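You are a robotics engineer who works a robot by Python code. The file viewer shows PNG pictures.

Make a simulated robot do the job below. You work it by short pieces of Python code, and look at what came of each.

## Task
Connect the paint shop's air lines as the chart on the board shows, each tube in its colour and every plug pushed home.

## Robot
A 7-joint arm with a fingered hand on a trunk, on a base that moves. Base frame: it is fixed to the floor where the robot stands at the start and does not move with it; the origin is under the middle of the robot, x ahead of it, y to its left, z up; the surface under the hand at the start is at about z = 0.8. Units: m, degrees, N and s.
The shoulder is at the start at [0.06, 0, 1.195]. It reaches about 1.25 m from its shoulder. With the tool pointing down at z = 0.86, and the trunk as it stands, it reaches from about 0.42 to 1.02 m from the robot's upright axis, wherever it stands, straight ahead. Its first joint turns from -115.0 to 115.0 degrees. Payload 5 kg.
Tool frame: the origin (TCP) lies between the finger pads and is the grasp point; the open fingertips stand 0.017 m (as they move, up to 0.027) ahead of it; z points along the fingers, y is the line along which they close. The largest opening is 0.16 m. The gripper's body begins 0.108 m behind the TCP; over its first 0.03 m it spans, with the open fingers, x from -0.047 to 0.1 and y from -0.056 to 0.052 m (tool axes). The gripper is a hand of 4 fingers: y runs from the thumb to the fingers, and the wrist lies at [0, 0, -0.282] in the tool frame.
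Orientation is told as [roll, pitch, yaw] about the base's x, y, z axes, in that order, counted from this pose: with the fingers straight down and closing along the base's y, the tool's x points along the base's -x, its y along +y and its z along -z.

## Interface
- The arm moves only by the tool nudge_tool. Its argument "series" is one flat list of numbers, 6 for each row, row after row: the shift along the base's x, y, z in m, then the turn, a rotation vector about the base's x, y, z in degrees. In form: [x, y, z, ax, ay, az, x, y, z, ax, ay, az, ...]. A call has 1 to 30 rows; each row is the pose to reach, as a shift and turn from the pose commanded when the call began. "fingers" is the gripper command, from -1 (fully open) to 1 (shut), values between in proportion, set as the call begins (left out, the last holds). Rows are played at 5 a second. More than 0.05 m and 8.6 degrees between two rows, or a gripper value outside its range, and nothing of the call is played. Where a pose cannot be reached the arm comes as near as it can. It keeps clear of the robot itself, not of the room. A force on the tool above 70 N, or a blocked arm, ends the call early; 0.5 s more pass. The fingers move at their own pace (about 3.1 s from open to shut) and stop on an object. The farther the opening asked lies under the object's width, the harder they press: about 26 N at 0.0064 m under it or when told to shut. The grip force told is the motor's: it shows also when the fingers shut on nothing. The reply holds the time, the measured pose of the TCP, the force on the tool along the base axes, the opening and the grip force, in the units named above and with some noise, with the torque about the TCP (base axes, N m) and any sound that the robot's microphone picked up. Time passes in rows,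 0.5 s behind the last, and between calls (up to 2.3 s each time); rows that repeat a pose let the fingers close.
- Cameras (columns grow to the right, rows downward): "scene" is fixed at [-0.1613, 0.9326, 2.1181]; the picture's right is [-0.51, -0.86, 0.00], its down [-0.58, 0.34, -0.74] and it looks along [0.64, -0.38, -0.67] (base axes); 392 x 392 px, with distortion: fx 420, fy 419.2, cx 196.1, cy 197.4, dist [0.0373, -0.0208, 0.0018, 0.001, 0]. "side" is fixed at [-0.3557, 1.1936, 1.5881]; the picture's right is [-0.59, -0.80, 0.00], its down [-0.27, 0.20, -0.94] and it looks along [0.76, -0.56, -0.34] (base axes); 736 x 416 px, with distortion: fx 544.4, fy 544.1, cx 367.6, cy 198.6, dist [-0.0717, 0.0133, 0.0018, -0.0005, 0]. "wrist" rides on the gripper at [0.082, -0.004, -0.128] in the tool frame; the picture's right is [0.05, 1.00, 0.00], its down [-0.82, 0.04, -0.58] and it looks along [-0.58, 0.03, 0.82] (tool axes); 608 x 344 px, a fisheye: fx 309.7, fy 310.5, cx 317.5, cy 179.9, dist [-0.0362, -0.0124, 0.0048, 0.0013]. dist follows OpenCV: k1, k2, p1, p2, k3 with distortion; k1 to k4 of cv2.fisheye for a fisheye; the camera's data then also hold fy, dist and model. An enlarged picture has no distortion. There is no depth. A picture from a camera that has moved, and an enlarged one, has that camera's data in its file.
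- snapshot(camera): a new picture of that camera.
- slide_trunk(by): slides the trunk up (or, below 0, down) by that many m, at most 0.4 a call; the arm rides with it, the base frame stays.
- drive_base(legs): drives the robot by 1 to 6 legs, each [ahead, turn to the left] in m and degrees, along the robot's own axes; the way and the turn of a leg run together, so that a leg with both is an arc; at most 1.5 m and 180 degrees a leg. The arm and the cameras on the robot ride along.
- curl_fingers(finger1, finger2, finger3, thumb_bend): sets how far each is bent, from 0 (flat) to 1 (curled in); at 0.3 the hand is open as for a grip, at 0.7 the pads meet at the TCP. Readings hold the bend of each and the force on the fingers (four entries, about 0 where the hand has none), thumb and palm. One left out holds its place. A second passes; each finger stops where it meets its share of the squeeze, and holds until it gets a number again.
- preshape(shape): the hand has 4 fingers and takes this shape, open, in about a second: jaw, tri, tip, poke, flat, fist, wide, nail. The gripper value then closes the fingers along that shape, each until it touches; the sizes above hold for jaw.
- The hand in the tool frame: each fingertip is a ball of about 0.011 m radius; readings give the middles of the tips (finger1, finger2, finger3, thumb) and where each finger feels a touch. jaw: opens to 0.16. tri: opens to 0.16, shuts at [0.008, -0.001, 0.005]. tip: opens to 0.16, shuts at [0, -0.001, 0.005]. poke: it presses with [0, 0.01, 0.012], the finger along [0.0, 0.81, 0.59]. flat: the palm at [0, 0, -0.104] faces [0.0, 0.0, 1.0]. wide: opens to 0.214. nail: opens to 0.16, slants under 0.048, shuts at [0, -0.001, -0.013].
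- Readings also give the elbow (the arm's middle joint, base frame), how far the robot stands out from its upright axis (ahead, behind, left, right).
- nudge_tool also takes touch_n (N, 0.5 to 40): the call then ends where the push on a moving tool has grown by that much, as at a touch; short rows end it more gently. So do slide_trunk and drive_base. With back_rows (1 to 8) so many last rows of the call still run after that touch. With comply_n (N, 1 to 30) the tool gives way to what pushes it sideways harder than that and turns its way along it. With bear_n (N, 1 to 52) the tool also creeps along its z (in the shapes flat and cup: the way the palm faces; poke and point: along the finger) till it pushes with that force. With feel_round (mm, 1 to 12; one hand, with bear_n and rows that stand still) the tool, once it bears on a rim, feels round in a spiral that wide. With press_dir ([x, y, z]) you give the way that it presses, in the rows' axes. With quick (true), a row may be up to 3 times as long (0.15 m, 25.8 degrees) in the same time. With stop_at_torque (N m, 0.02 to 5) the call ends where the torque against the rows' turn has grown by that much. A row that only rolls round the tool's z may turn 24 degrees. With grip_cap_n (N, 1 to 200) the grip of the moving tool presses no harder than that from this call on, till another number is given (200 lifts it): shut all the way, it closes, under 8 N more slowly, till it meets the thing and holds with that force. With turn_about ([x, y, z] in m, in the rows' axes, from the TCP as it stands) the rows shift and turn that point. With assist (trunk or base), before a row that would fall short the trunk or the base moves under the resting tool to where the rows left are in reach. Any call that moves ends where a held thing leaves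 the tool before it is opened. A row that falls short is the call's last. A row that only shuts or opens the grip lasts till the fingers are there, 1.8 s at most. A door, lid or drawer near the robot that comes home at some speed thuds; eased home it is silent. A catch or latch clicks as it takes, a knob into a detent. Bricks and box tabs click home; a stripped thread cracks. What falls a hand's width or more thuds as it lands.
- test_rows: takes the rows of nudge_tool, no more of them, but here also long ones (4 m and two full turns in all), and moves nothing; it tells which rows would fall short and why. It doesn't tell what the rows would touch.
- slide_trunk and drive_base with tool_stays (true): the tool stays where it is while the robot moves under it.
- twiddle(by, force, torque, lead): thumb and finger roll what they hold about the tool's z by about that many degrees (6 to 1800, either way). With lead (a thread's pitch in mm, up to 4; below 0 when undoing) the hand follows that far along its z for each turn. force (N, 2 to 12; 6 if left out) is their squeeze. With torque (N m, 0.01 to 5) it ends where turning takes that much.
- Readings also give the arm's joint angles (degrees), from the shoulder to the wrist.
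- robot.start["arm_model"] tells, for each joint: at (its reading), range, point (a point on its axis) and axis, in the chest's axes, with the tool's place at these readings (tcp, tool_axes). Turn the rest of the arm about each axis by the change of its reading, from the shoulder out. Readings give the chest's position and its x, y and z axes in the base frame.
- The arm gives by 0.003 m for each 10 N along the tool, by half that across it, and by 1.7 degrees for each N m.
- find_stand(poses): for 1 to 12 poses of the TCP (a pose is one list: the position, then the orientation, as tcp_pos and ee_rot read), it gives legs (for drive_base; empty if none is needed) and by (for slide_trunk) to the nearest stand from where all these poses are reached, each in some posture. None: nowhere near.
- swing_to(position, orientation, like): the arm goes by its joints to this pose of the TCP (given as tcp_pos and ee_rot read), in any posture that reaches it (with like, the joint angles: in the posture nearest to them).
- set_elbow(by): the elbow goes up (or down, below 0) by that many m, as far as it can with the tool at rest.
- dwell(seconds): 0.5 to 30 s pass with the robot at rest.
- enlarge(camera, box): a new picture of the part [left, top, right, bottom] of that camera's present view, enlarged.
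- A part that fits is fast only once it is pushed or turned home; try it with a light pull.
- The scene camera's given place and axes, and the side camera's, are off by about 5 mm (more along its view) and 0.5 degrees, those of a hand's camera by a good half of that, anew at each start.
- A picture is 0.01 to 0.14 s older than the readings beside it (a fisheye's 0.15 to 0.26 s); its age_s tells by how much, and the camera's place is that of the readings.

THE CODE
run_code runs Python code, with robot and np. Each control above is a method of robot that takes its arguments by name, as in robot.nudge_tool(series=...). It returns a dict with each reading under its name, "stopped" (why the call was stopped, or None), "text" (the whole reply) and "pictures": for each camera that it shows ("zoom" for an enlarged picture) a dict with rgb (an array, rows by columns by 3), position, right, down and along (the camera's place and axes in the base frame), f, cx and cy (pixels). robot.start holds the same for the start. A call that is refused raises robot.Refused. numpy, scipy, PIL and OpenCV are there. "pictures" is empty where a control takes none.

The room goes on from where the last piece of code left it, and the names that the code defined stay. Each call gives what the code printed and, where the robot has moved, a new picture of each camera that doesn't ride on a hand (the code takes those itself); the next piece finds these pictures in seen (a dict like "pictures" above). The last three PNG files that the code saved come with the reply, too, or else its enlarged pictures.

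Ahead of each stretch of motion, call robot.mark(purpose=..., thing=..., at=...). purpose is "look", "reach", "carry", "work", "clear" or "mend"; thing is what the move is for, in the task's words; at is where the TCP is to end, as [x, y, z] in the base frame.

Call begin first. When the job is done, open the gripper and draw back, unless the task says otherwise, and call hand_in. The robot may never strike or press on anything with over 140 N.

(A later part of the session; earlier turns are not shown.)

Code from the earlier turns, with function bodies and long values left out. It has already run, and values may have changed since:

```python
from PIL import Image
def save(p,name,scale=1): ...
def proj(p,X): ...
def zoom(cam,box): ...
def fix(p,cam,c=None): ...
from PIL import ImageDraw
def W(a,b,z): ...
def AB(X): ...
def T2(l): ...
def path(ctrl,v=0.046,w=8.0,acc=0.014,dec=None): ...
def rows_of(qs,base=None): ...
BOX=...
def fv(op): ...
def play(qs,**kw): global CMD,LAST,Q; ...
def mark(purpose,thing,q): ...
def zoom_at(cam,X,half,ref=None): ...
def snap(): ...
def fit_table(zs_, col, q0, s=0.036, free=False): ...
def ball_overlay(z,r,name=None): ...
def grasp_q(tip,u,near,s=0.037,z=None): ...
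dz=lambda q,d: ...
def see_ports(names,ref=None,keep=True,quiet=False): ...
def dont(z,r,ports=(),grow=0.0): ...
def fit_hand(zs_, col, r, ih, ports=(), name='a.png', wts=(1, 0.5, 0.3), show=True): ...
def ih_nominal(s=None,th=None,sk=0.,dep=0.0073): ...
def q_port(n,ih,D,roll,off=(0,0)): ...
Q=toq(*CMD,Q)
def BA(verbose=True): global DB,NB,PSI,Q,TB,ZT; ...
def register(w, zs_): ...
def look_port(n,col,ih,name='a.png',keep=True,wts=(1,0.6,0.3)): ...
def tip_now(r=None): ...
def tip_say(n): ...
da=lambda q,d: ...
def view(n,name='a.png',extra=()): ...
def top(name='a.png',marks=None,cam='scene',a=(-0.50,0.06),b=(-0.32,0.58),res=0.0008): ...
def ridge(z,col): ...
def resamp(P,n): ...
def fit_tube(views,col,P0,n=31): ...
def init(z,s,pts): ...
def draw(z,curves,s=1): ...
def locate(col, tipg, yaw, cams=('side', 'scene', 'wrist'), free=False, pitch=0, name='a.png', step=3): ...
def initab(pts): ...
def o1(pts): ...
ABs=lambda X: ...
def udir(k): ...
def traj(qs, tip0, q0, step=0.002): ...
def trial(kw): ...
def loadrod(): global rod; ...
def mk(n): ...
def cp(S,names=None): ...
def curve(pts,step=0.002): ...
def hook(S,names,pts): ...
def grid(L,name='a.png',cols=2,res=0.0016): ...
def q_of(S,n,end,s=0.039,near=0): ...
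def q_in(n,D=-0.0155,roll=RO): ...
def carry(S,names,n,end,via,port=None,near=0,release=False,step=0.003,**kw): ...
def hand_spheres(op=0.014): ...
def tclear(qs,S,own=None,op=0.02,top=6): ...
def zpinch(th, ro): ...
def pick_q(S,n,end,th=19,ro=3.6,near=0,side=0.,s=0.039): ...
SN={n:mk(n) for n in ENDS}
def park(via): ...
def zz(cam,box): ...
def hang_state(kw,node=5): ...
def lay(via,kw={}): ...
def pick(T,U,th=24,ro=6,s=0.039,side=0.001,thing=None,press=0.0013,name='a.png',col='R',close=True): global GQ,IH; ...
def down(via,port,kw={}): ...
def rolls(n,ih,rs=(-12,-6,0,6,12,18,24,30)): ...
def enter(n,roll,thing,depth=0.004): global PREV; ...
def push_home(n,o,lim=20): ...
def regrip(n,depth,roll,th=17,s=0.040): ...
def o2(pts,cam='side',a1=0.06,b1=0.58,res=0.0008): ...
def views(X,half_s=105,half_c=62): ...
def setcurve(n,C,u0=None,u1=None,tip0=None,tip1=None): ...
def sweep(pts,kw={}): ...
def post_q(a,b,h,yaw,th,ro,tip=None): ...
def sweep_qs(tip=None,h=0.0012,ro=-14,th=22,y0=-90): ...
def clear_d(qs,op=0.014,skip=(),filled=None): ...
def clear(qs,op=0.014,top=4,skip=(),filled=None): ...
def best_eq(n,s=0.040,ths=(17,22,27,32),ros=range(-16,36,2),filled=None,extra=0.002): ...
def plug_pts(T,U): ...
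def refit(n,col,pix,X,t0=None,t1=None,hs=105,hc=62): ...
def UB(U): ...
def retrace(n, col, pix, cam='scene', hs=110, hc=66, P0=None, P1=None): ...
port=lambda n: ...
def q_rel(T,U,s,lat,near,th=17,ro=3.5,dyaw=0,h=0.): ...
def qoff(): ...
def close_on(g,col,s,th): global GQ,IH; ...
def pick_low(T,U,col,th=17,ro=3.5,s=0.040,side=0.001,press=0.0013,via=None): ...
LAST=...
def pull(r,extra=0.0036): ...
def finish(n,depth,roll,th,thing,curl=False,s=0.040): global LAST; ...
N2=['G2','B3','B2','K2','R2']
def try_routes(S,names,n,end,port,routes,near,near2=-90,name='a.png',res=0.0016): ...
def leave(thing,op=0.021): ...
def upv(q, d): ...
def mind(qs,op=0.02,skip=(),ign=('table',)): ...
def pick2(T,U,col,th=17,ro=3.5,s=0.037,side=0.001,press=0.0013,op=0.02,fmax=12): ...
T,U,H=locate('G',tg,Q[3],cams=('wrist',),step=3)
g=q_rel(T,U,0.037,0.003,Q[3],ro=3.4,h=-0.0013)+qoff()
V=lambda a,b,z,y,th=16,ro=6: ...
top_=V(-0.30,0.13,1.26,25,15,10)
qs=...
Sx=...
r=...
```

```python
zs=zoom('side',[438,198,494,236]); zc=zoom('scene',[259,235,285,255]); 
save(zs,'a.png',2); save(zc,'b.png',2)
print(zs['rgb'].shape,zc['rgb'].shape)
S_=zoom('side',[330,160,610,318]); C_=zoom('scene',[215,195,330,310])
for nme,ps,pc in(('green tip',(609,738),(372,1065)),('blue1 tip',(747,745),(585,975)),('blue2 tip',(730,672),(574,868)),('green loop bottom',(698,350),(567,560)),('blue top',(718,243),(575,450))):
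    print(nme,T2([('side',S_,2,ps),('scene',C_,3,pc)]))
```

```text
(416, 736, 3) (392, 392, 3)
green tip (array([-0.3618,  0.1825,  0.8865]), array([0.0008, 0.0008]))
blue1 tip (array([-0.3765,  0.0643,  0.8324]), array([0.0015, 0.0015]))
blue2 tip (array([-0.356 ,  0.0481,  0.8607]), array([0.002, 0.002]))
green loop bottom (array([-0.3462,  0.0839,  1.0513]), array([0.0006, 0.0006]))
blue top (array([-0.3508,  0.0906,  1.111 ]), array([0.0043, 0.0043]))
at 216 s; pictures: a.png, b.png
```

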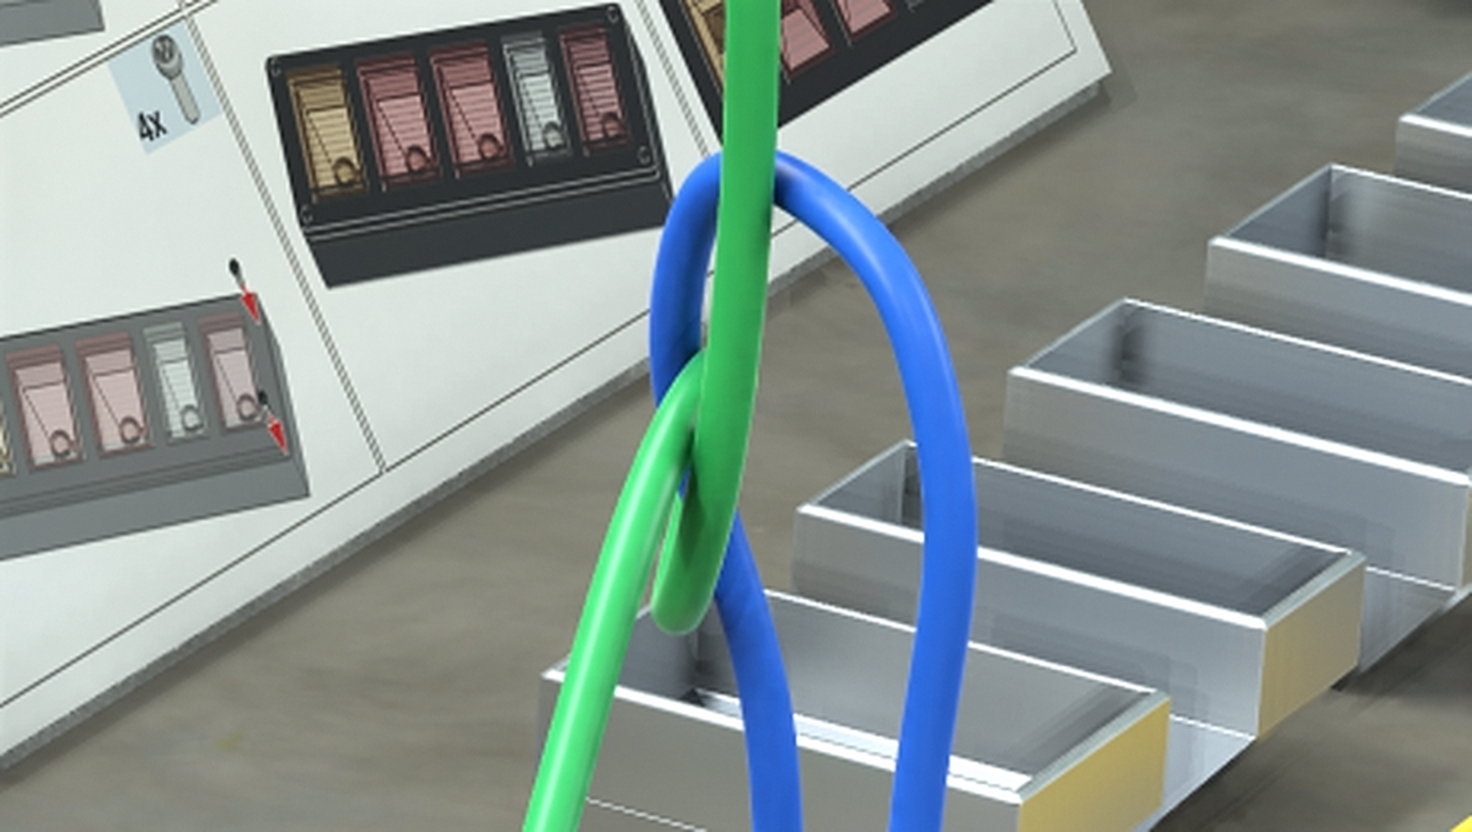

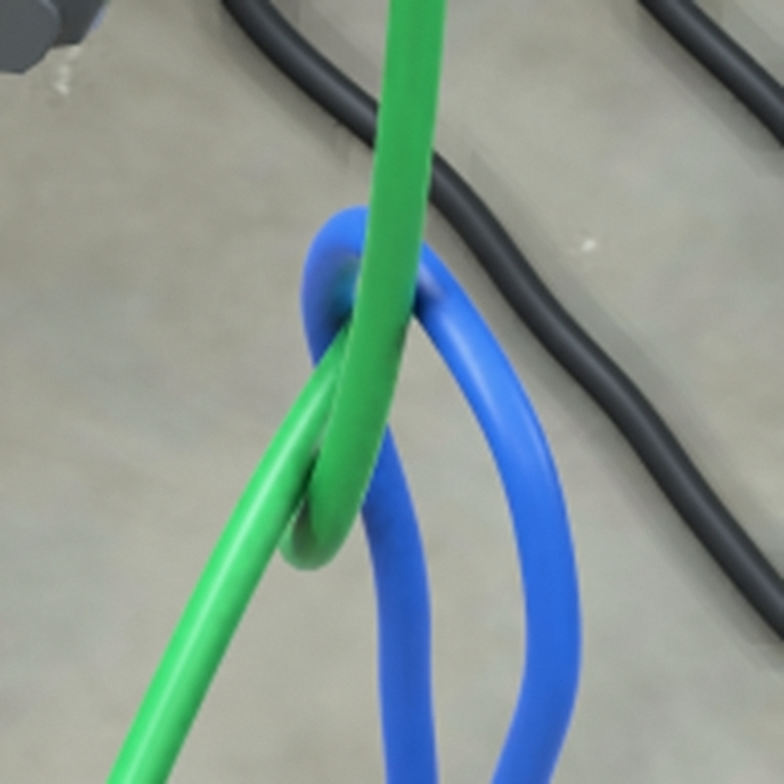

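```python
w=snap(); zw=zoom_at('wrist',W(*Q[:3]),80,w)
IH,(Th,Uh,_)=fit_hand([zw],'G',LAST,ih_nominal(0.040,14,dep=0.0098),name='c.png')
S_=zoom('side',[330,160,610,318]); C_=zoom('scene',[215,195,330,310]); S_['cam']='side'; C_['cam']='scene'
S2_=zoom('side',[380,190,560,292]); S2_['cam']='side'
Pg=[Th-Uh*0.05]+[W(*p) for p in[(-0.338,0.112,1.235),(-0.352,0.106,1.19),(-0.354,0.104,1.14),(-0.353,0.102,1.09),(-0.351,0.097,1.063),(-0.346,0.084,1.051),(-0.338,0.070,1.060),(-0.337,0.068,1.078),(-0.339,0.083,1.090),(-0.343,0.103,1.078),(-0.348,0.12,1.04),(-0.354,0.145,0.98),(-0.358,0.166,0.933)]]
Cg=fit_tube([S_,C_],'G',Pg,n=46)
Pb=[W(*p) for p in[(-0.354,0.055,0.91),(-0.352,0.062,0.97),(-0.347,0.072,1.03),(-0.336,0.080,1.065),(-0.333,0.084,1.09),(-0.346,0.082,1.107),(-0.364,0.076,1.09),(-0.372,0.070,1.05),(-0.373,0.068,0.97),(-0.376,0.066,0.882)]]
Cb=fit_tube([S_,C_],'B',Pb,n=41)
def draw(z,curves,scale=2):
    im=Image.fromarray(z['rgb']).resize((z['rgb'].shape[1]*scale,z['rgb'].shape[0]*scale),Image.LANCZOS); d=ImageDraw.Draw(im); c=fix(z,z['cam'])
    for C in curves:
        for X in C:
            u,v=proj(c,X); u=(u+.5)*scale; v=(v+.5)*scale; d.ellipse([u-2,v-2,u+2,v+2],fill=(255,0,255))
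    return im
from PIL import ImageDraw
draw(S_,[Cg,Cb],2).save('a.png'); draw(C_,[Cg,Cb],3).save('b.png')
print(np.round(ABs(Cg)[::2],3)); print(np.round(ABs(Cb)[::2],3))
```

```text
in hand: s 29.5 depth 11.0 side -3.1 | lean 20.9 skew -9.3 | score 313 [-12.2   1.6  -0.1   9.5  -6.9  85.8]
G length 0.449 z mm [450, 440, 428, 416, 407, 399, 393, 387, 379, 371, 362, 352, 342, 331, 320, 309, 298, 287, 276, 267, 260, 257, 258, 262, 269, 276, 282, 285, 284, 281, 274, 266, 257, 247, 237, 228, 218, 209, 200, 191, 181, 172, 162, 153, 143, 133]
B length 0.473 z mm [110, 117, 125, 133, 141, 150, 159, 169, 179, 190, 201, 215, 229, 245, 263, 282, 297, 308, 311, 308, 301, 291, 281, 271, 261, 250, 238, 226, 213, 201, 188, 176, 164, 153, 142, 132, 122, 111, 102, 92, 83]
[[-0.319  0.128  1.25 ]
 [-0.34   0.124  1.228]
 [-0.35   0.119  1.207]
 [-0.35   0.113  1.193]
 [-0.35   0.107  1.179]
 [-0.352  0.104  1.162]
 [-0.353  0.104  1.142]
 [-0.354  0.104  1.12 ]
 [-0.354  0.104  1.098]
 [-0.352  0.102  1.076]
 [-0.346  0.094  1.06 ]
 [-0.34   0.08   1.058]
 [-0.336  0.07   1.069]
 [-0.338  0.073  1.082]
 [-0.345  0.087  1.084]
 [-0.348  0.104  1.074]
 [-0.345  0.116  1.057]
 [-0.344  0.124  1.037]
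 [-0.343  0.131  1.018]
 [-0.344  0.14   1.   ]
 [-0.345  0.149  0.981]
 [-0.347  0.157  0.962]
 [-0.35   0.166  0.943]]
[[-0.354  0.055  0.91 ]
 [-0.349  0.049  0.925]
 [-0.347  0.048  0.941]
 [-0.347  0.05   0.959]
 [-0.348  0.056  0.979]
 [-0.349  0.063  1.001]
 [-0.349  0.07   1.029]
 [-0.343  0.078  1.063]
 [-0.341  0.089  1.097]
 [-0.361  0.101  1.111]
 [-0.377  0.107  1.101]
 [-0.38   0.102  1.081]
 [-0.376  0.092  1.061]
 [-0.371  0.082  1.038]
 [-0.368  0.076  1.013]
 [-0.367  0.074  0.988]
 [-0.365  0.075  0.964]
 [-0.364  0.076  0.942]
 [-0.362  0.076  0.922]
 [-0.361  0.074  0.902]
 [-0.358  0.067  0.883]]
at 219 s; pictures: c.png, a.png, b.png
```

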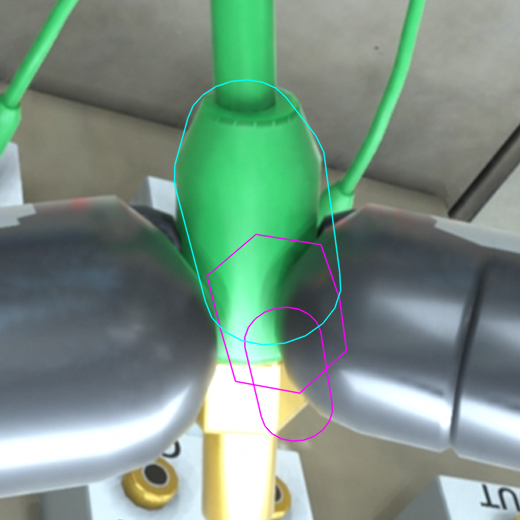

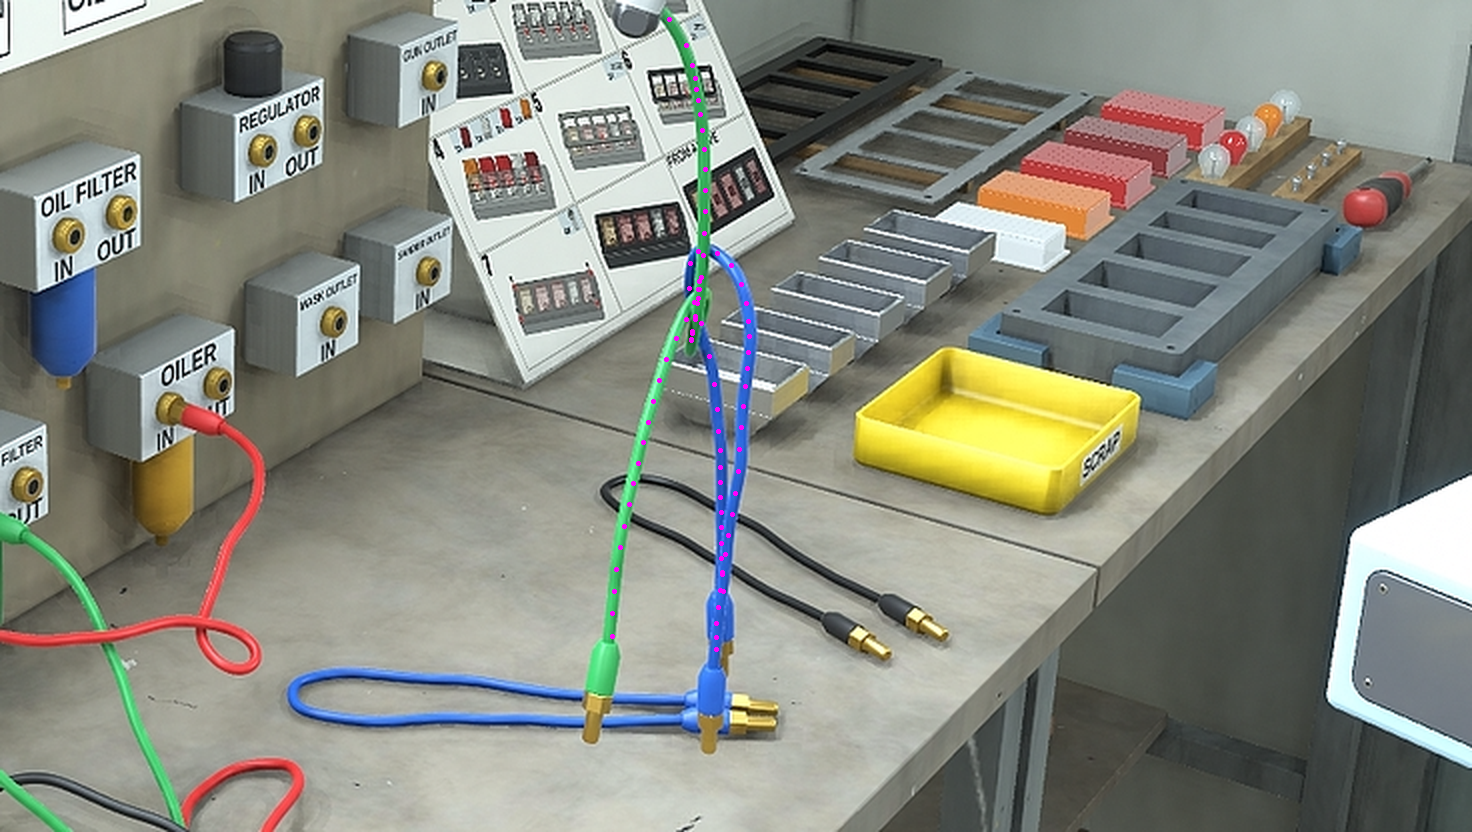

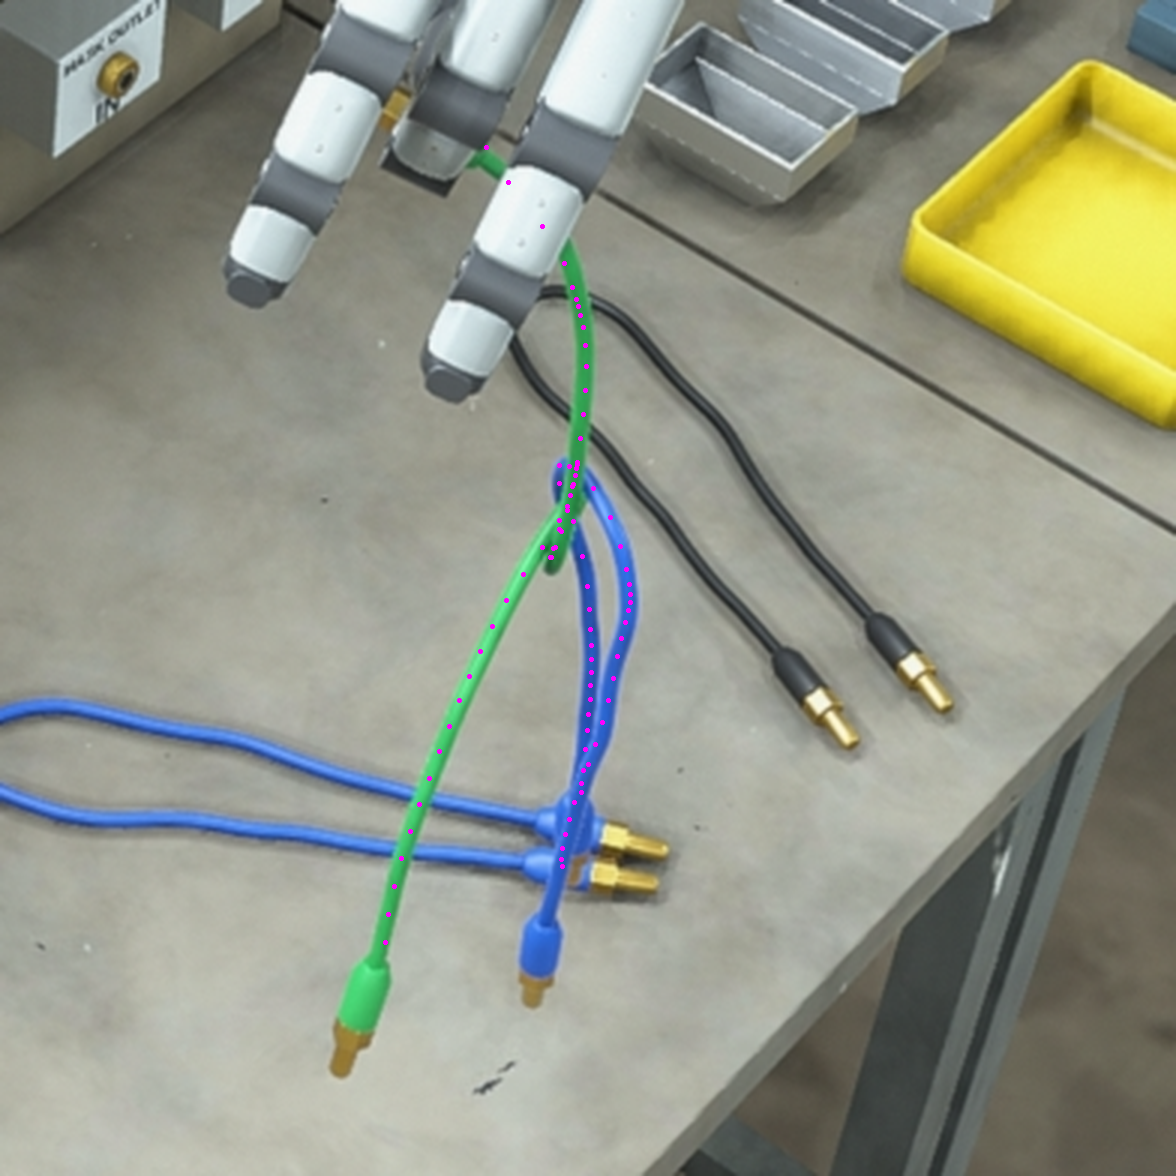

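```python
def lq(a,b,h,yaw):
    y=np.radians(yaw); u=np.array([np.cos(y),np.sin(y)]); l=np.array([-u[1],u[0]])
    return np.r_[np.array([a,b])+0.058*u+0.0226*l,0.8+h+0.175,yaw,15,10]
rot=[lq(-0.343+0.028*min(1,2*t)+0.015*np.sin(np.pi*t),0.085+0.015*t,0.285+0.006*np.sin(np.pi*t),25-165*t) for t in np.linspace(0,1,9)]; rot[0]=Q.copy()
q1=path(rot,v=0.02,w=6.5,acc=0.003)
d=np.array([np.cos(np.radians(-55)),np.sin(np.radians(-55))]); o=np.array([-0.315,0.10])
lay=[lq(*(o+d*x),h,-140) for x,h in((0,.285),(0.0,.265),(.06,.25),(.15,.19),(.20,.10),(.205,.04))]
q2=path(lay,v=0.016,w=6,acc=0.003)
print(len(q1),len(q2),clear(q1+q2,0.006,3)); t1=robot.test_rows(series=rows_of((q1+q2)[1::2]))['text']; print(t1[:300])
if t1.startswith('every row'):
    mark('mend','blue tube that came along: lay it down on the bench',q2[-1])
    r=play(q1); print(r['finger forces'])
    save(zoom('side',[330,160,610,318]),'a.png',1)
    if not r['stopped']:
        r=play(q2); print(r['finger forces'])
    save(zoom('side',[330,190,610,348]),'b.png',2); save(zoom('scene',[195,205,315,325]),'c.png',3)
```

```text
32 27 
every row is in reach
fingertips at the last pose, as now bent (base frame): [[0.782, 0.036, 1.011], [0.698, 0.063, 1.017], [0.747, -0.01, 1.025], [0.675, 0.079, 1.015]]
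t 222.5 stop: None | q [-0.2526  0.0568  1.2649] [-57.5  15.   10.2] | F(a,b,z) [-0.2 -1.  -1.4] | op 0.001 grip 25.7 | J [18.7, 10.0, 51.7, 109.8, -24.7, 52.1, -2.5]
    touch: [-, [0.0015, 0.0058, -0.0016], -, [0.002, -0.0082, 0.0]]
    joints allow a turn about the tool's z of: [180.0, -200.0]
t 226.2 stop: None | q [-0.346   0.0438  1.2616] [-139.8   15.4   10.3] | F(a,b,z) [-0.3 -0.  -1.1] | op 0.001 grip 25.7 | J [5.7, 10.9, 41.7, 108.2, -22.6, 76.3, 79.1]
    touch: [-, [0.0003, 0.0048, -0.0004], -, [0.0016, -0.0076, -0.0005]]
    joints allow a turn about the tool's z of: [90.0, -290.0]
[0.0, 22.1, 0.0, 0.0, 23.1, 0.0]
t 230.5 stop: stopped in row 18: the held thing left the tool; the commanded pose is now the measured one | q [-0.2572 -0.0844  1.1404] [-139.8   15.    10.2] | F(a,b,z) [-0.3 -1.1 -0.3] | op 0.0002 grip 16.1 | J [9.4, 25.3, 33.9, 105.5, -33.8, 65.3, 75.6]
    joints allow a turn about the tool's z of: [110.0, -270.0]
    heard: thud
    stopped in row 18: the held thing left the tool; the commanded pose is now the measured one
[0.0, 0.0, 0.0, 0.1, 0.1, 0.0]
at 231 s; pictures: scene, side, a.png, b.png, c.png
```

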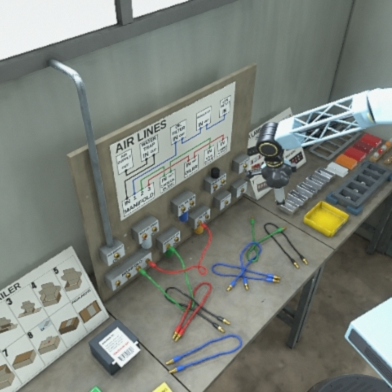

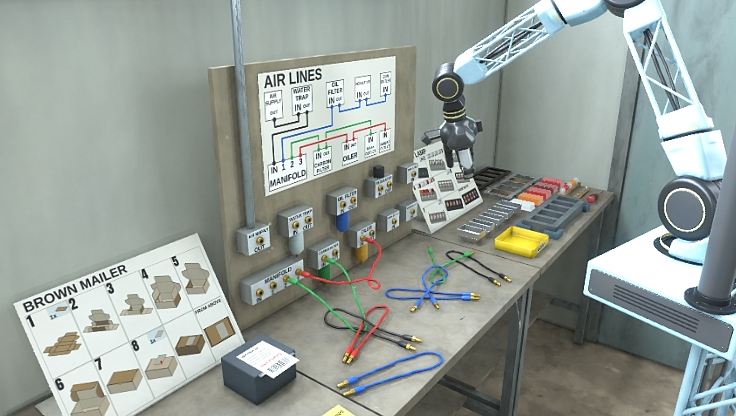

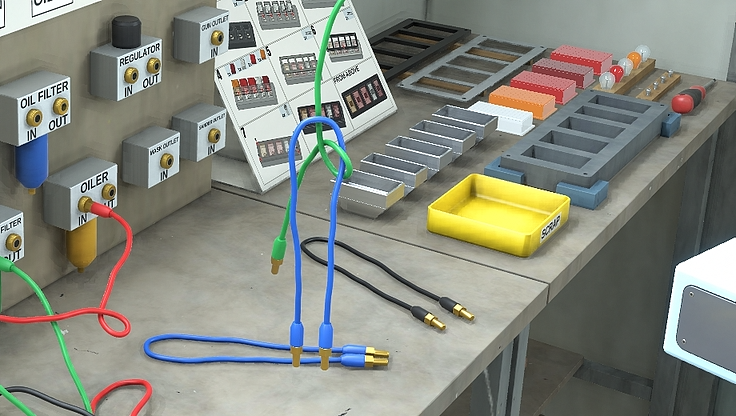

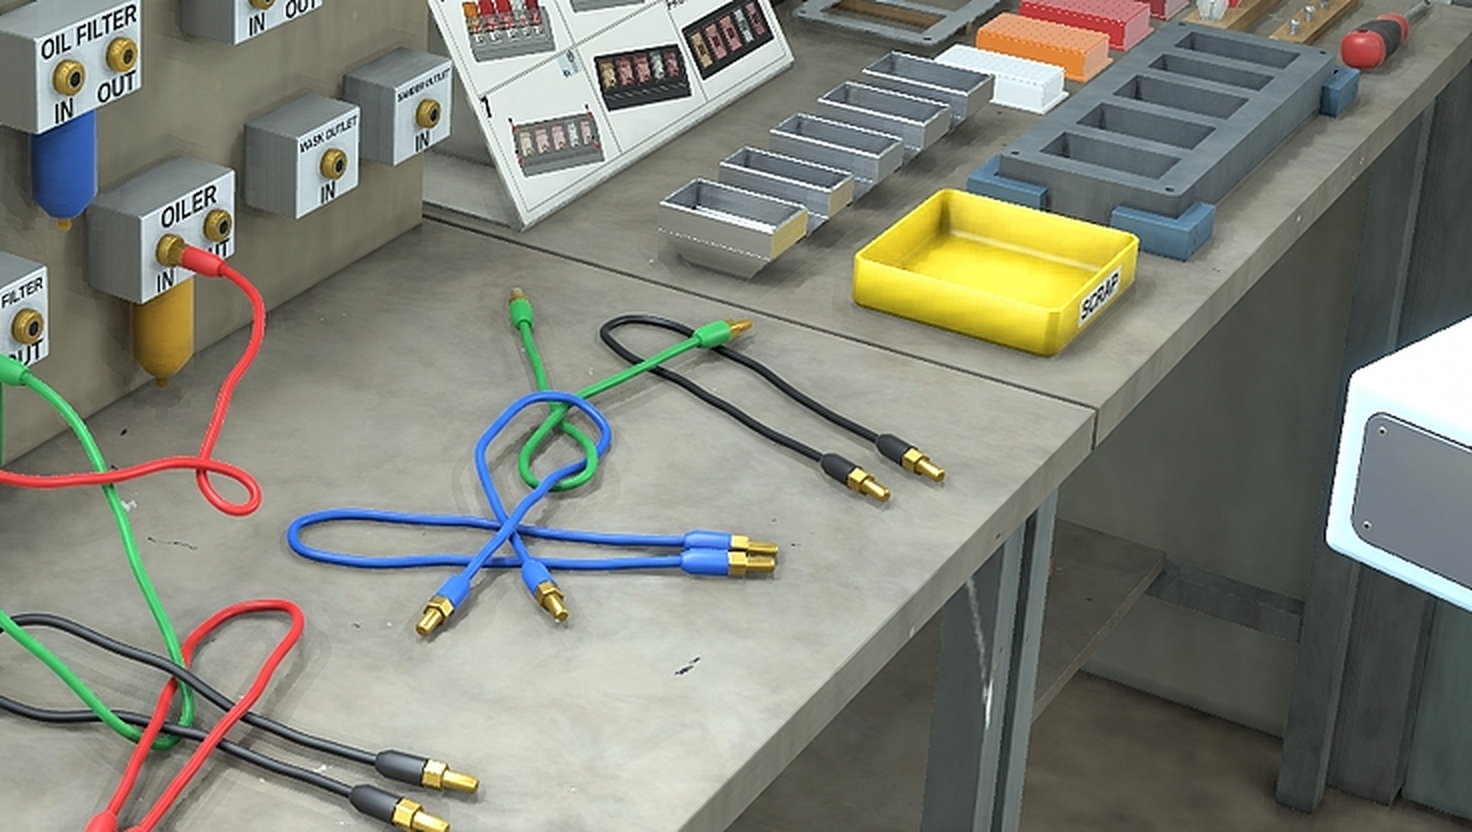

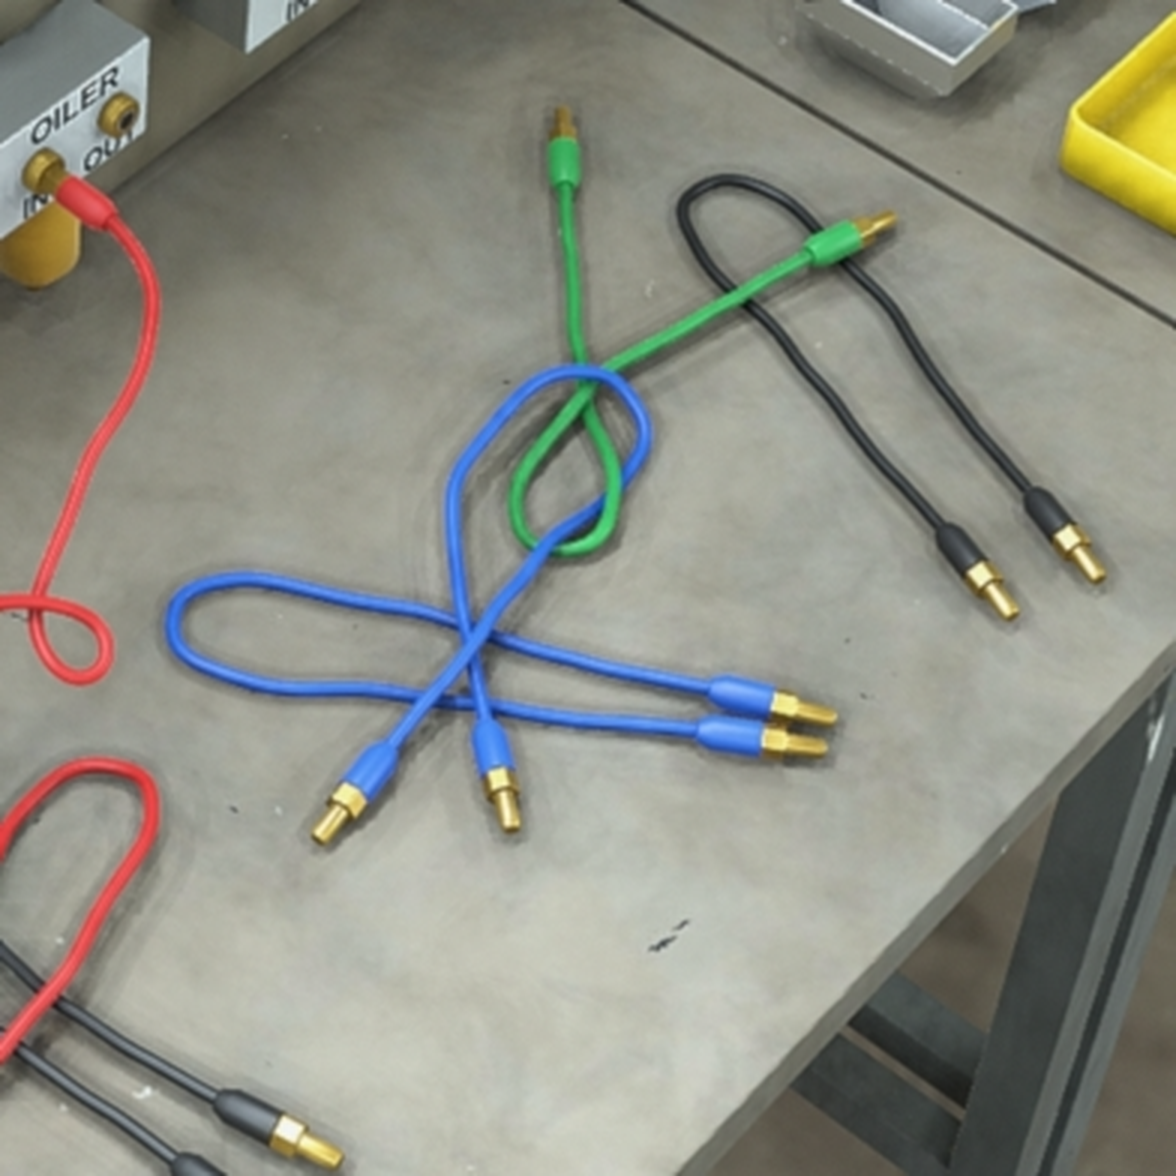

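```python
top('a.png',cam='scene'); top('b.png',cam='side',a=(-0.42,0.04),b=(-0.34,0.2),res=0.0005)
```

```text
at 231 s; pictures: a.png, b.png
```

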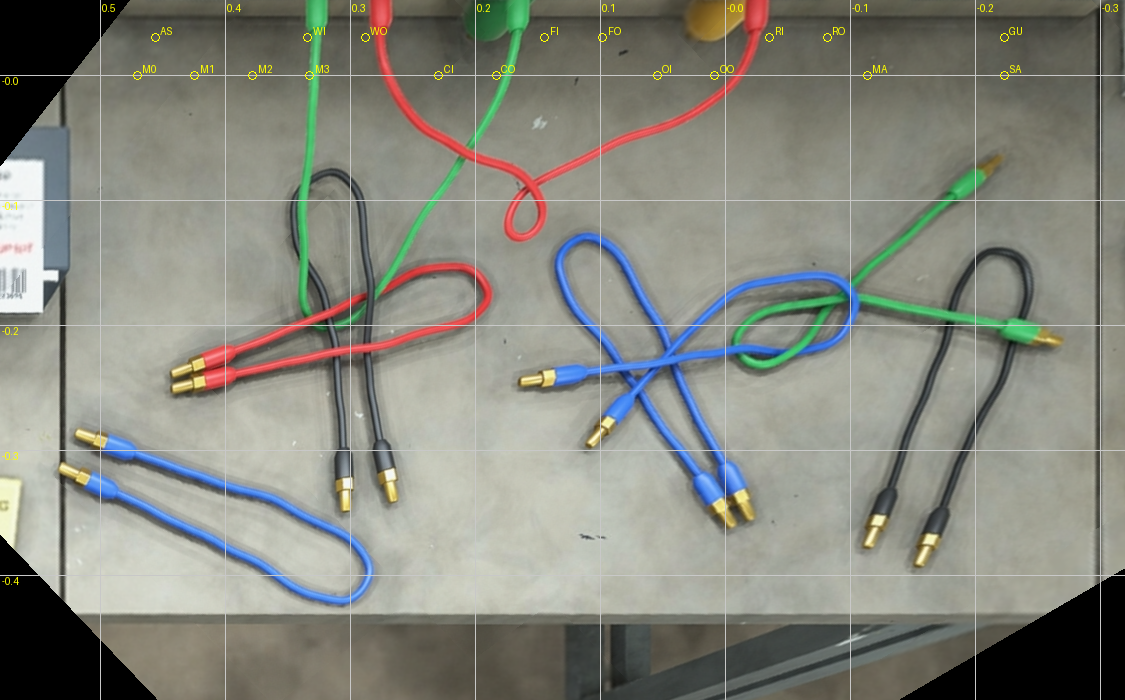

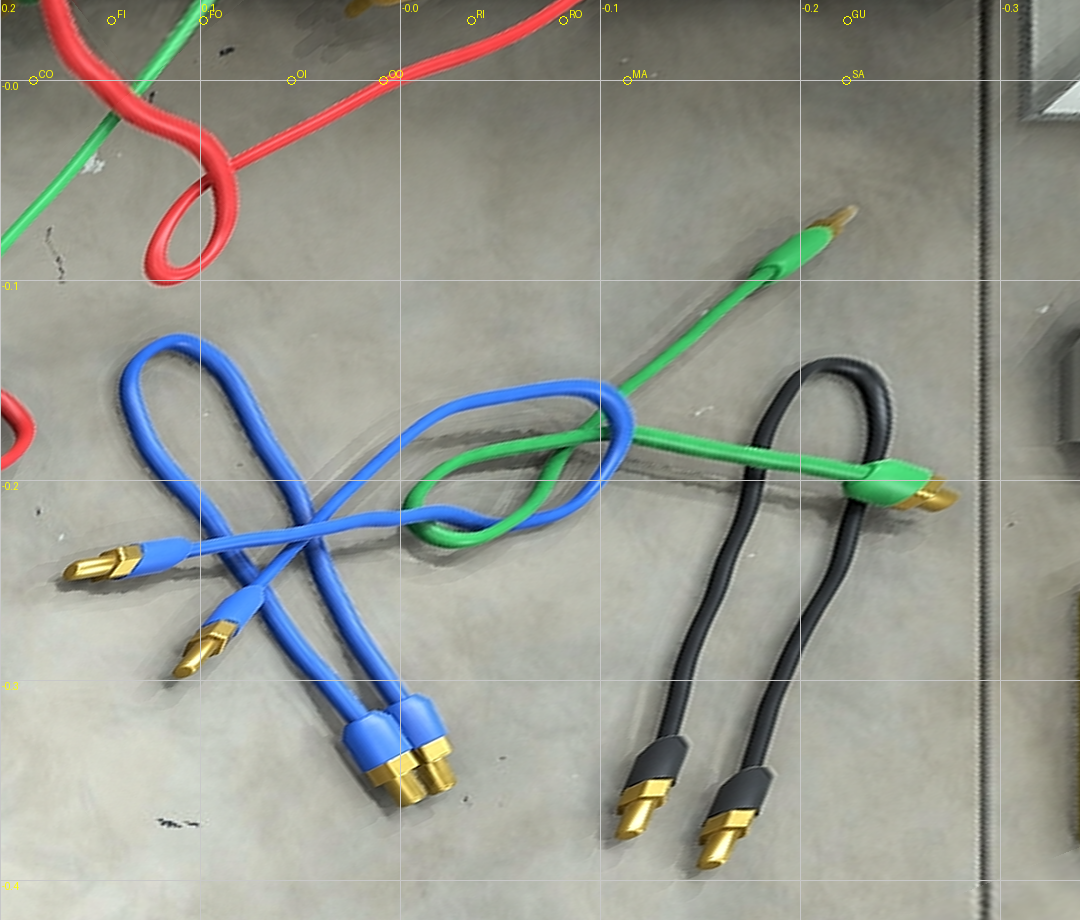

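```python
def ab(px_): return (0.06-px_[1]*0.0008,0.58-px_[0]*0.0008)
def loc2(col,tip,rear,free=False,name=None,cams=('side','scene')):
    t=np.array(ab(tip)); r_=np.array(ab(rear)); d=t-r_
    return locate(col,(t[0],t[1],0.8066),np.degrees(np.arctan2(d[1],d[0])),cams=cams,name=name,free=free)[:2]
def trace(n,pix,P0,P1,cam='scene'):
    C=resamp(np.array([P0[0]-P0[1]*0.05]+o2(pix,cam)+[P1[0]-P1[1]*0.05]),200); print(n,'len %.3f'%np.linalg.norm(np.diff(C,axis=0),axis=1).sum())
    setcurve(n,resamp(C,41),UB(P0[1]),UB(P1[1]),AB(P0[0]),AB(P1[0]))
Ga=loc2('G',(1003,157),(948,198)); Gb=loc2('G',(1062,341),(1000,326),free=True)
Bx=loc2('B',(519,381),(587,372)); By=loc2('B',(588,446),(632,396))
B2a=loc2('B',(733,527),(698,474)); B2b=loc2('B',(751,521),(725,462))
trace('G2',[(900,238,4),(860,275,3),(835,303,3),(820,330,6),(795,353,10),(765,366,6),(741,355,3),(738,335,3),(760,313,4),(800,303,6),(843,297,10),(880,300,10),(950,314,10)],Ga,Gb)
trace('B3',[(625,367,10),(672,359,17),(720,352,12),(742,350,10),(770,351,4),(795,353,3),(830,345,4),(852,318,13),(853,295,17),(843,280,16),(815,274,12),(750,285,8),(700,325,8),(672,357,10),(648,383,10)],Bx,By)
trace('B2',[(660,420,3),(620,365,3),(575,310,3),(558,268,3),(570,242,3),(592,236,3),(620,258,3),(650,315,3),(672,365,3),(695,420,3)],B2a,B2b)
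N3=['G2','B3','B2','K2','R2']
Sa=carry(SN,N3,'G2',0,[(-0.125,-0.16,0.90,-35)],port='MA',near=-55)
gb=pick_q(Sa,'G2',1,17,3.5,near=-100); print(gb,np.round(Sa['G2'].X[-2:,2],3),clear(gb,0.02,2),'|',tclear(gb,Sa,('G2',1)))
Sb=carry(Sa,N3,'G2',1,[(-0.26,-0.17,0.92,-85),(-0.24,0.0,1.0,-40),(-0.18,0.17,0.99,-5)],port='CO',near=-100)
grid([SN,Sa,Sb])
g=q_rel(*Ga,0.037,0.001,-55); print(g,clear(g,0.02,3),'|',tclear(g,SN,('G2',0)))
```

```text
G tip [-0.067  -0.2194  0.807 ] yaw -50.5 pitch 0.8 score 587
G tip [-0.2164 -0.2629  0.8115] yaw -103.8 pitch -3.0 score 816
B tip [-0.2449  0.1639  0.8048] yaw 97.0 pitch -4.6 score 728
B tip [-0.2967  0.1092  0.8054] yaw 140.9 pitch -3.1 score 694
B tip [-0.3618 -0.0053  0.8069] yaw -147.1 pitch -0.1 score 1037
B tip [-0.3557 -0.0205  0.8056] yaw -152.5 pitch -1.8 score 1012
G2 len 0.456
B3 len 0.463
B2 len 0.459
[  -0.1877   -0.2249    0.8139 -109.4259   17.        3.5   ] [0.817 0.806] thtip-table 1@0, f1-table 2@0 | f2tip-K2[12] 2, thtip-K2[14] 2, f2-K2[11] 5, th-K2[15] 6
[ -0.0898  -0.1902   0.8139 -50.4509  17.       3.5   ] thtip-table 1@0, f1-table 2@0, f2tip-table 4@0 | th-K2[10] 3, thtip-K2[10] 4
at 231 s; pictures: a.png
```

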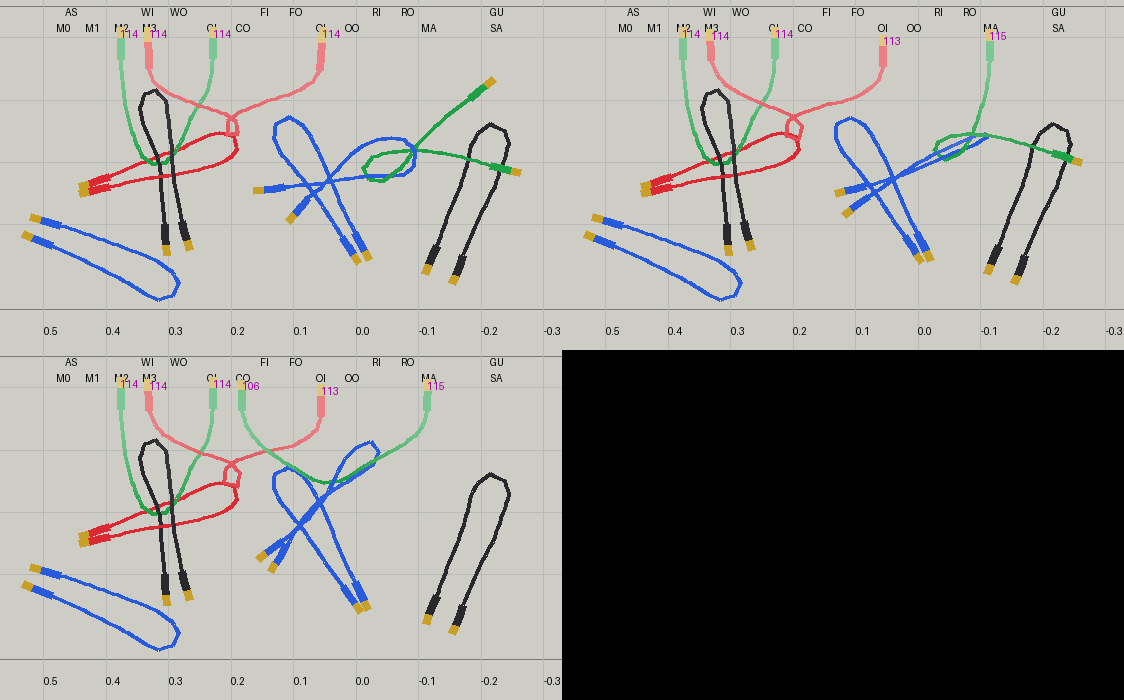

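```python
hv=dz(g,0.028)
qs=path([Q,V(-0.19,-0.14,1.0,-85,16,6),dz(hv,0.06)+[-0.015,0,0,0,0,0],hv])
print(len(qs),clear(qs,0.021,4),'|',tclear(qs,SN))
if mind(qs)>0.003:
    mark('mend','dropped green tube: reach its plug for the mask outlet',g)
    r=play(qs+[qs[-1]],fingers=fv(0.021))
    T,U,H=locate('G',AB(Ga[0]),-50.5,cams=('wrist',),step=3)
    save(snap(),'b.png',2)
```

```text
15 f3-blkMA -12@12, f3-portMA 7@11, f3-board 16@14, f1-blkMA 23@12 |
at 231 s; pictures: none, as the robot has not moved
```

```python
qs=path([Q,V(-0.21,-0.13,1.0,-85,16,6),dz(hv,0.05)+[-0.05,0.01,0,-3,0,0],dz(hv,0.004)+[-0.025,0.005,0,0,0,0],hv])
print(len(qs),clear(qs,0.021,4),'|',tclear(qs,SN))
if mind(qs)>0.003:
    mark('mend','dropped green tube: reach its plug for the mask outlet',g)
    r=play(qs+[qs[-1]],fingers=fv(0.021))
    T,U,H=locate('G',AB(Ga[0]),-50.5,cams=('wrist',),step=3)
    save(snap(),'b.png',2)
```

```text
15 f3-blkMA -2@14, f3-portMA 14@11, f3-board 16@14, thtip-table 29@14 |
at 231 s; pictures: none, as the robot has not moved
```

```python
for th in(17,22):
  for h in(0,0.01,0.02,0.028):
    gg=q_rel(*Ga,0.037,0.001,-55,th=th); print(th,h,clear(dz(gg,h),0.021,6))
print(BOX['blkMA'])
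```

```text
17 0 thtip-table 1@0, f1-table 2@0, f2tip-table 4@0, th-table 5@0, f2-table 11@0, f3-blkMA 16@0
17 0.01 f3-blkMA 10@0, thtip-table 11@0, f1-table 12@0, f2tip-table 14@0, th-table 15@0, f3-board 16@0
17 0.02 f3-blkMA 2@0, f3-board 16@0, thtip-table 21@0, f1-table 22@0, f2tip-table 24@0, th-table 25@0
17 0.028 f3-blkMA -2@0, f3-board 16@0, f3-portMA 22@0, thtip-table 29@0, f1-table 30@0
22 0 f1-table -1@0, thtip-table 1@0, f2tip-table 4@0, th-table 5@0, f2-table 11@0, f3-blkMA 17@0
22 0.01 f3-blkMA 9@0, f1-table 9@0, thtip-table 11@0, f2tip-table 14@0, th-table 15@0, f3-board 17@0
22 0.02 f3-blkMA 3@0, f3-board 17@0, f1-table 19@0, thtip-table 21@0, f2tip-table 24@0, f3-portMA 25@0
22 0.028 f3-blkMA -4@0, f3-board 17@0, f3-portMA 20@0, f1-table 27@0, thtip-table 29@0
(0.009, 0.05, np.float64(-0.15050529557980205), np.float64(-0.08050529557980204), np.float64(0.8834704908947173), np.float64(0.9424704908947173))
at 231 s; pictures: none, as the robot has not moved
```

```python
y=np.radians(g[3]); uv_=np.r_[np.cos(y),np.sin(y),0,0,0,0]
hv=dz(g,0.026)-uv_*0.025
qs=path([Q,V(-0.21,-0.12,1.0,-85,16,6),dz(hv,0.05)+[-0.025,0.005,0,-3,0,0],hv])
print(len(qs),clear(qs,0.021,4),'|',tclear(qs,SN))
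if mind(qs)>0.003:
    mark('mend','dropped green tube: reach its plug for the mask outlet',g)
    r=play(qs+[qs[-1]],fingers=fv(0.021))
    T,U,H=locate('G',AB(Ga[0]),-50.5,cams=('wrist',),step=3)
    save(snap(),'b.png',2)
```

```text
15 f3-blkMA 4@12, f3-portMA 7@11, thtip-table 27@14, f1-table 28@14 | 
t 234.3 stop: None | q [-0.1048 -0.1712  0.8402] [-50.5  17.2   3.2] | F(a,b,z) [-0.4  0.  -0.4] | op 0.0204 grip 0.1 | J [15.5, 57.3, 32.6, 97.5, -74.0, 35.5, 9.5]
    joints allow a turn about the tool's z of: [270.0, -180.0]
G tip [-0.0647 -0.2157  0.8066] yaw -48.2 pitch -0.1 score 482
at 234 s; pictures: scene, side, a.png, b.png
```

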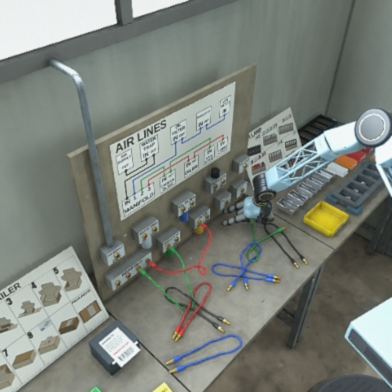

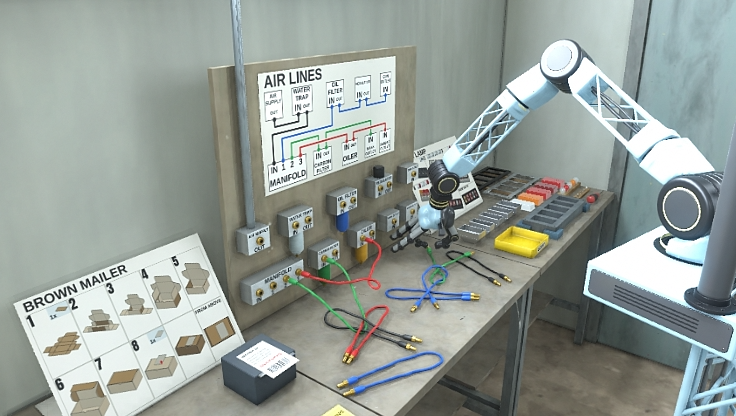

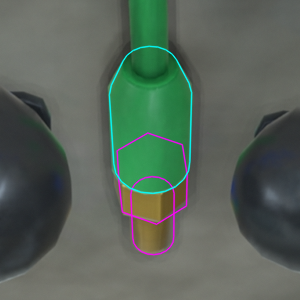

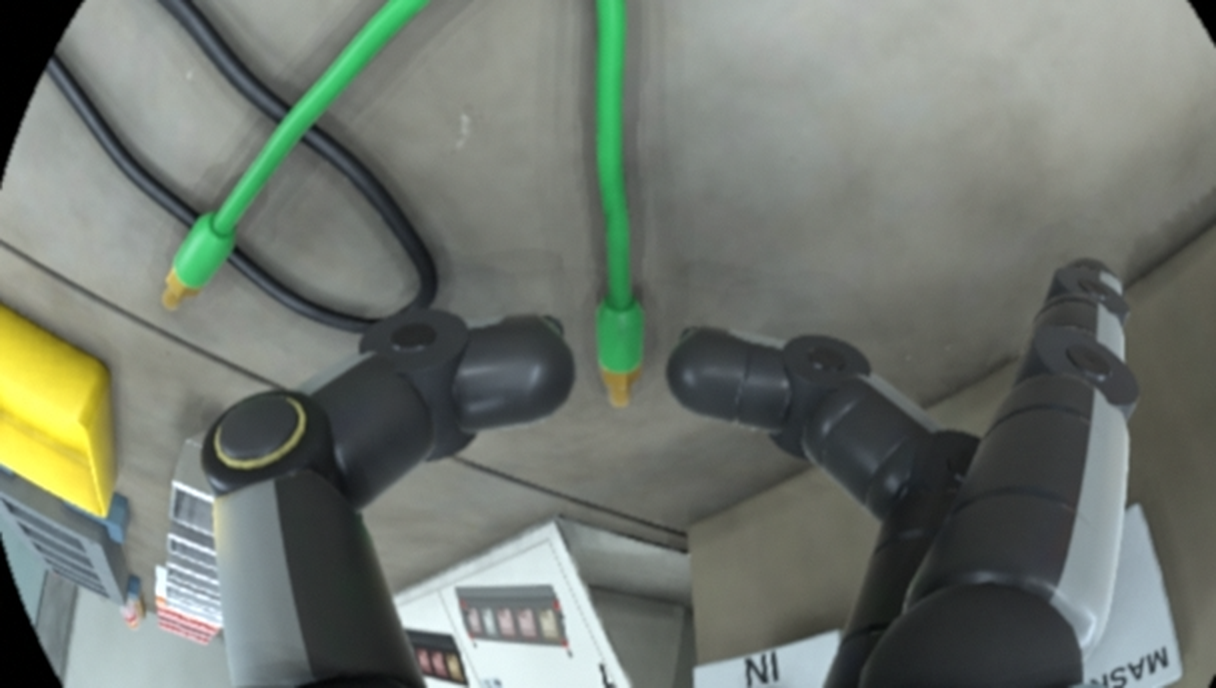

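```python
CAP=12
def close_on(g,col,s,th,n=3):
    global IH,GQ
    GQ=g; r=play([g]*n,fingers=1.0,grip_cap_n=CAP); print(r['finger forces'],r['fingertips'][1],r['fingertips'][3])
    w=snap(); zw=zoom_at('wrist',W(*g[:3]),80,w)
    IH,_=fit_hand([zw],col,r,ih_nominal(s,th,dep=0.008),name='a.png'); return r
def pick2(T,U,col,th=17,ro=3.5,s=0.037,side=0.001,press=0.0013,op=0.02,fmax=12,back=0.):
    g=q_rel(T,U,s,side,Q[3],th=th,ro=ro,h=-press)+qoff(); y=np.radians(g[3]); uv_=np.r_[np.cos(y),np.sin(y),0,0,0,0]
    qs=path([Q,dz(g,0.010)-uv_*back,g],v=0.009,w=4,acc=0.005,dec=0.002)
    print('grasp',g,clear(qs,op,5))
    if mind(qs,op)<0.0005: print('NOT MOVED'); return None
    r=play(qs); print(r['finger forces'])
    if r['stopped'] or max(r['finger forces'])>fmax or abs(r['force'][2])>14: return r
    return close_on(g,col,s,th,4)
r=pick2(T,U,'G',s=0.037,back=0.012)
rolls('MA',ih_nominal(0.038,13,dep=0.0098),(10,14,18,22)); best_eq('MA',ths=(22,27))
```

```text
grasp [ -0.0895  -0.1872   0.8126 -48.1996  17.       3.5   ] thtip-table -0@6, f1-table 0@6, f2tip-table 2@6, th-table 4@6, f2-table 9@6
t 235.9 stop: None | q [-0.0864 -0.1882  0.8145] [-48.3  17.    3.4] | F(a,b,z) [-0.1 -0.6  1.5] | op 0.0205 grip 0.1 | J [16.6, 61.3, 33.0, 93.6, -75.2, 34.8, 5.4]
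    touch: [-, -, -, [0.0088, -0.0203, -0.0014]]
    joints allow a turn about the tool's z of: [270.0, -180.0]
[0.1, 0.0, 0.0, 0.0, 0.7, 0.0]
t 237.9 stop: None | q [-0.0873 -0.1859  0.815 ] [-48.2  17.    3.8] | F(a,b,z) [ 0.6 -0.1  3.3] | op 0.0054 grip 11.2 | J [16.7, 61.2, 33.0, 93.7, -75.3, 34.5, 5.5]
    mean force: [0.01, 0.41, 1.45]
    touch: [[0.0327, 0.1158, 0.0013], [-0.0009, 0.0049, -0.0053], -, [-0.001, -0.0081, -0.005]]
    joints allow a turn about the tool's z of: [270.0, -180.0]
[2.1, 7.6, 0.0, 0.0, 7.0, 0.0] [0.0009, 0.0122, -0.0125] [-0.0001, -0.0162, -0.0144]
in hand: s 37.0 depth 8.5 side 1.2 | lean 17.6 skew 0.2 | score 379 [-0.1 -1.1 -0.5 -0.2 -0.6 76. ]
MA 10 body-portRO -2@0, f3-blkOL -1@0, body-blkRE 6@0, f3-portRO 8@0
MA 14 body-portRO 2@0, body-blkRE 6@0, f3-blkRE 7@0, body-blkGU 7@0
MA 18 f3-blkRE 6@0, body-blkGU 6@0, body-blkRE 6@0, body-portRO 9@0
MA 22 f3-blkRE 5@0, body-portGU 7@0, body-blkGU 7@0, body-blkRE 9@0
MA th 22 best roll 22 f3-blkRE 17@0, f3-blkOL 19@0, thtip-blkMA 20@0 | ok [14, 16, 18, 20, 22, 24, 26, 28, 30, 32, 34]
MA th 27 best roll 22 thtip-blkMA 20@0, f2tip-blkMA 21@0, f3-blkRE 21@0 | ok [12, 14, 16, 18, 20, 22, 24, 26, 28, 30, 32, 34]
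at 238 s; pictures: scene, side, a.png
```

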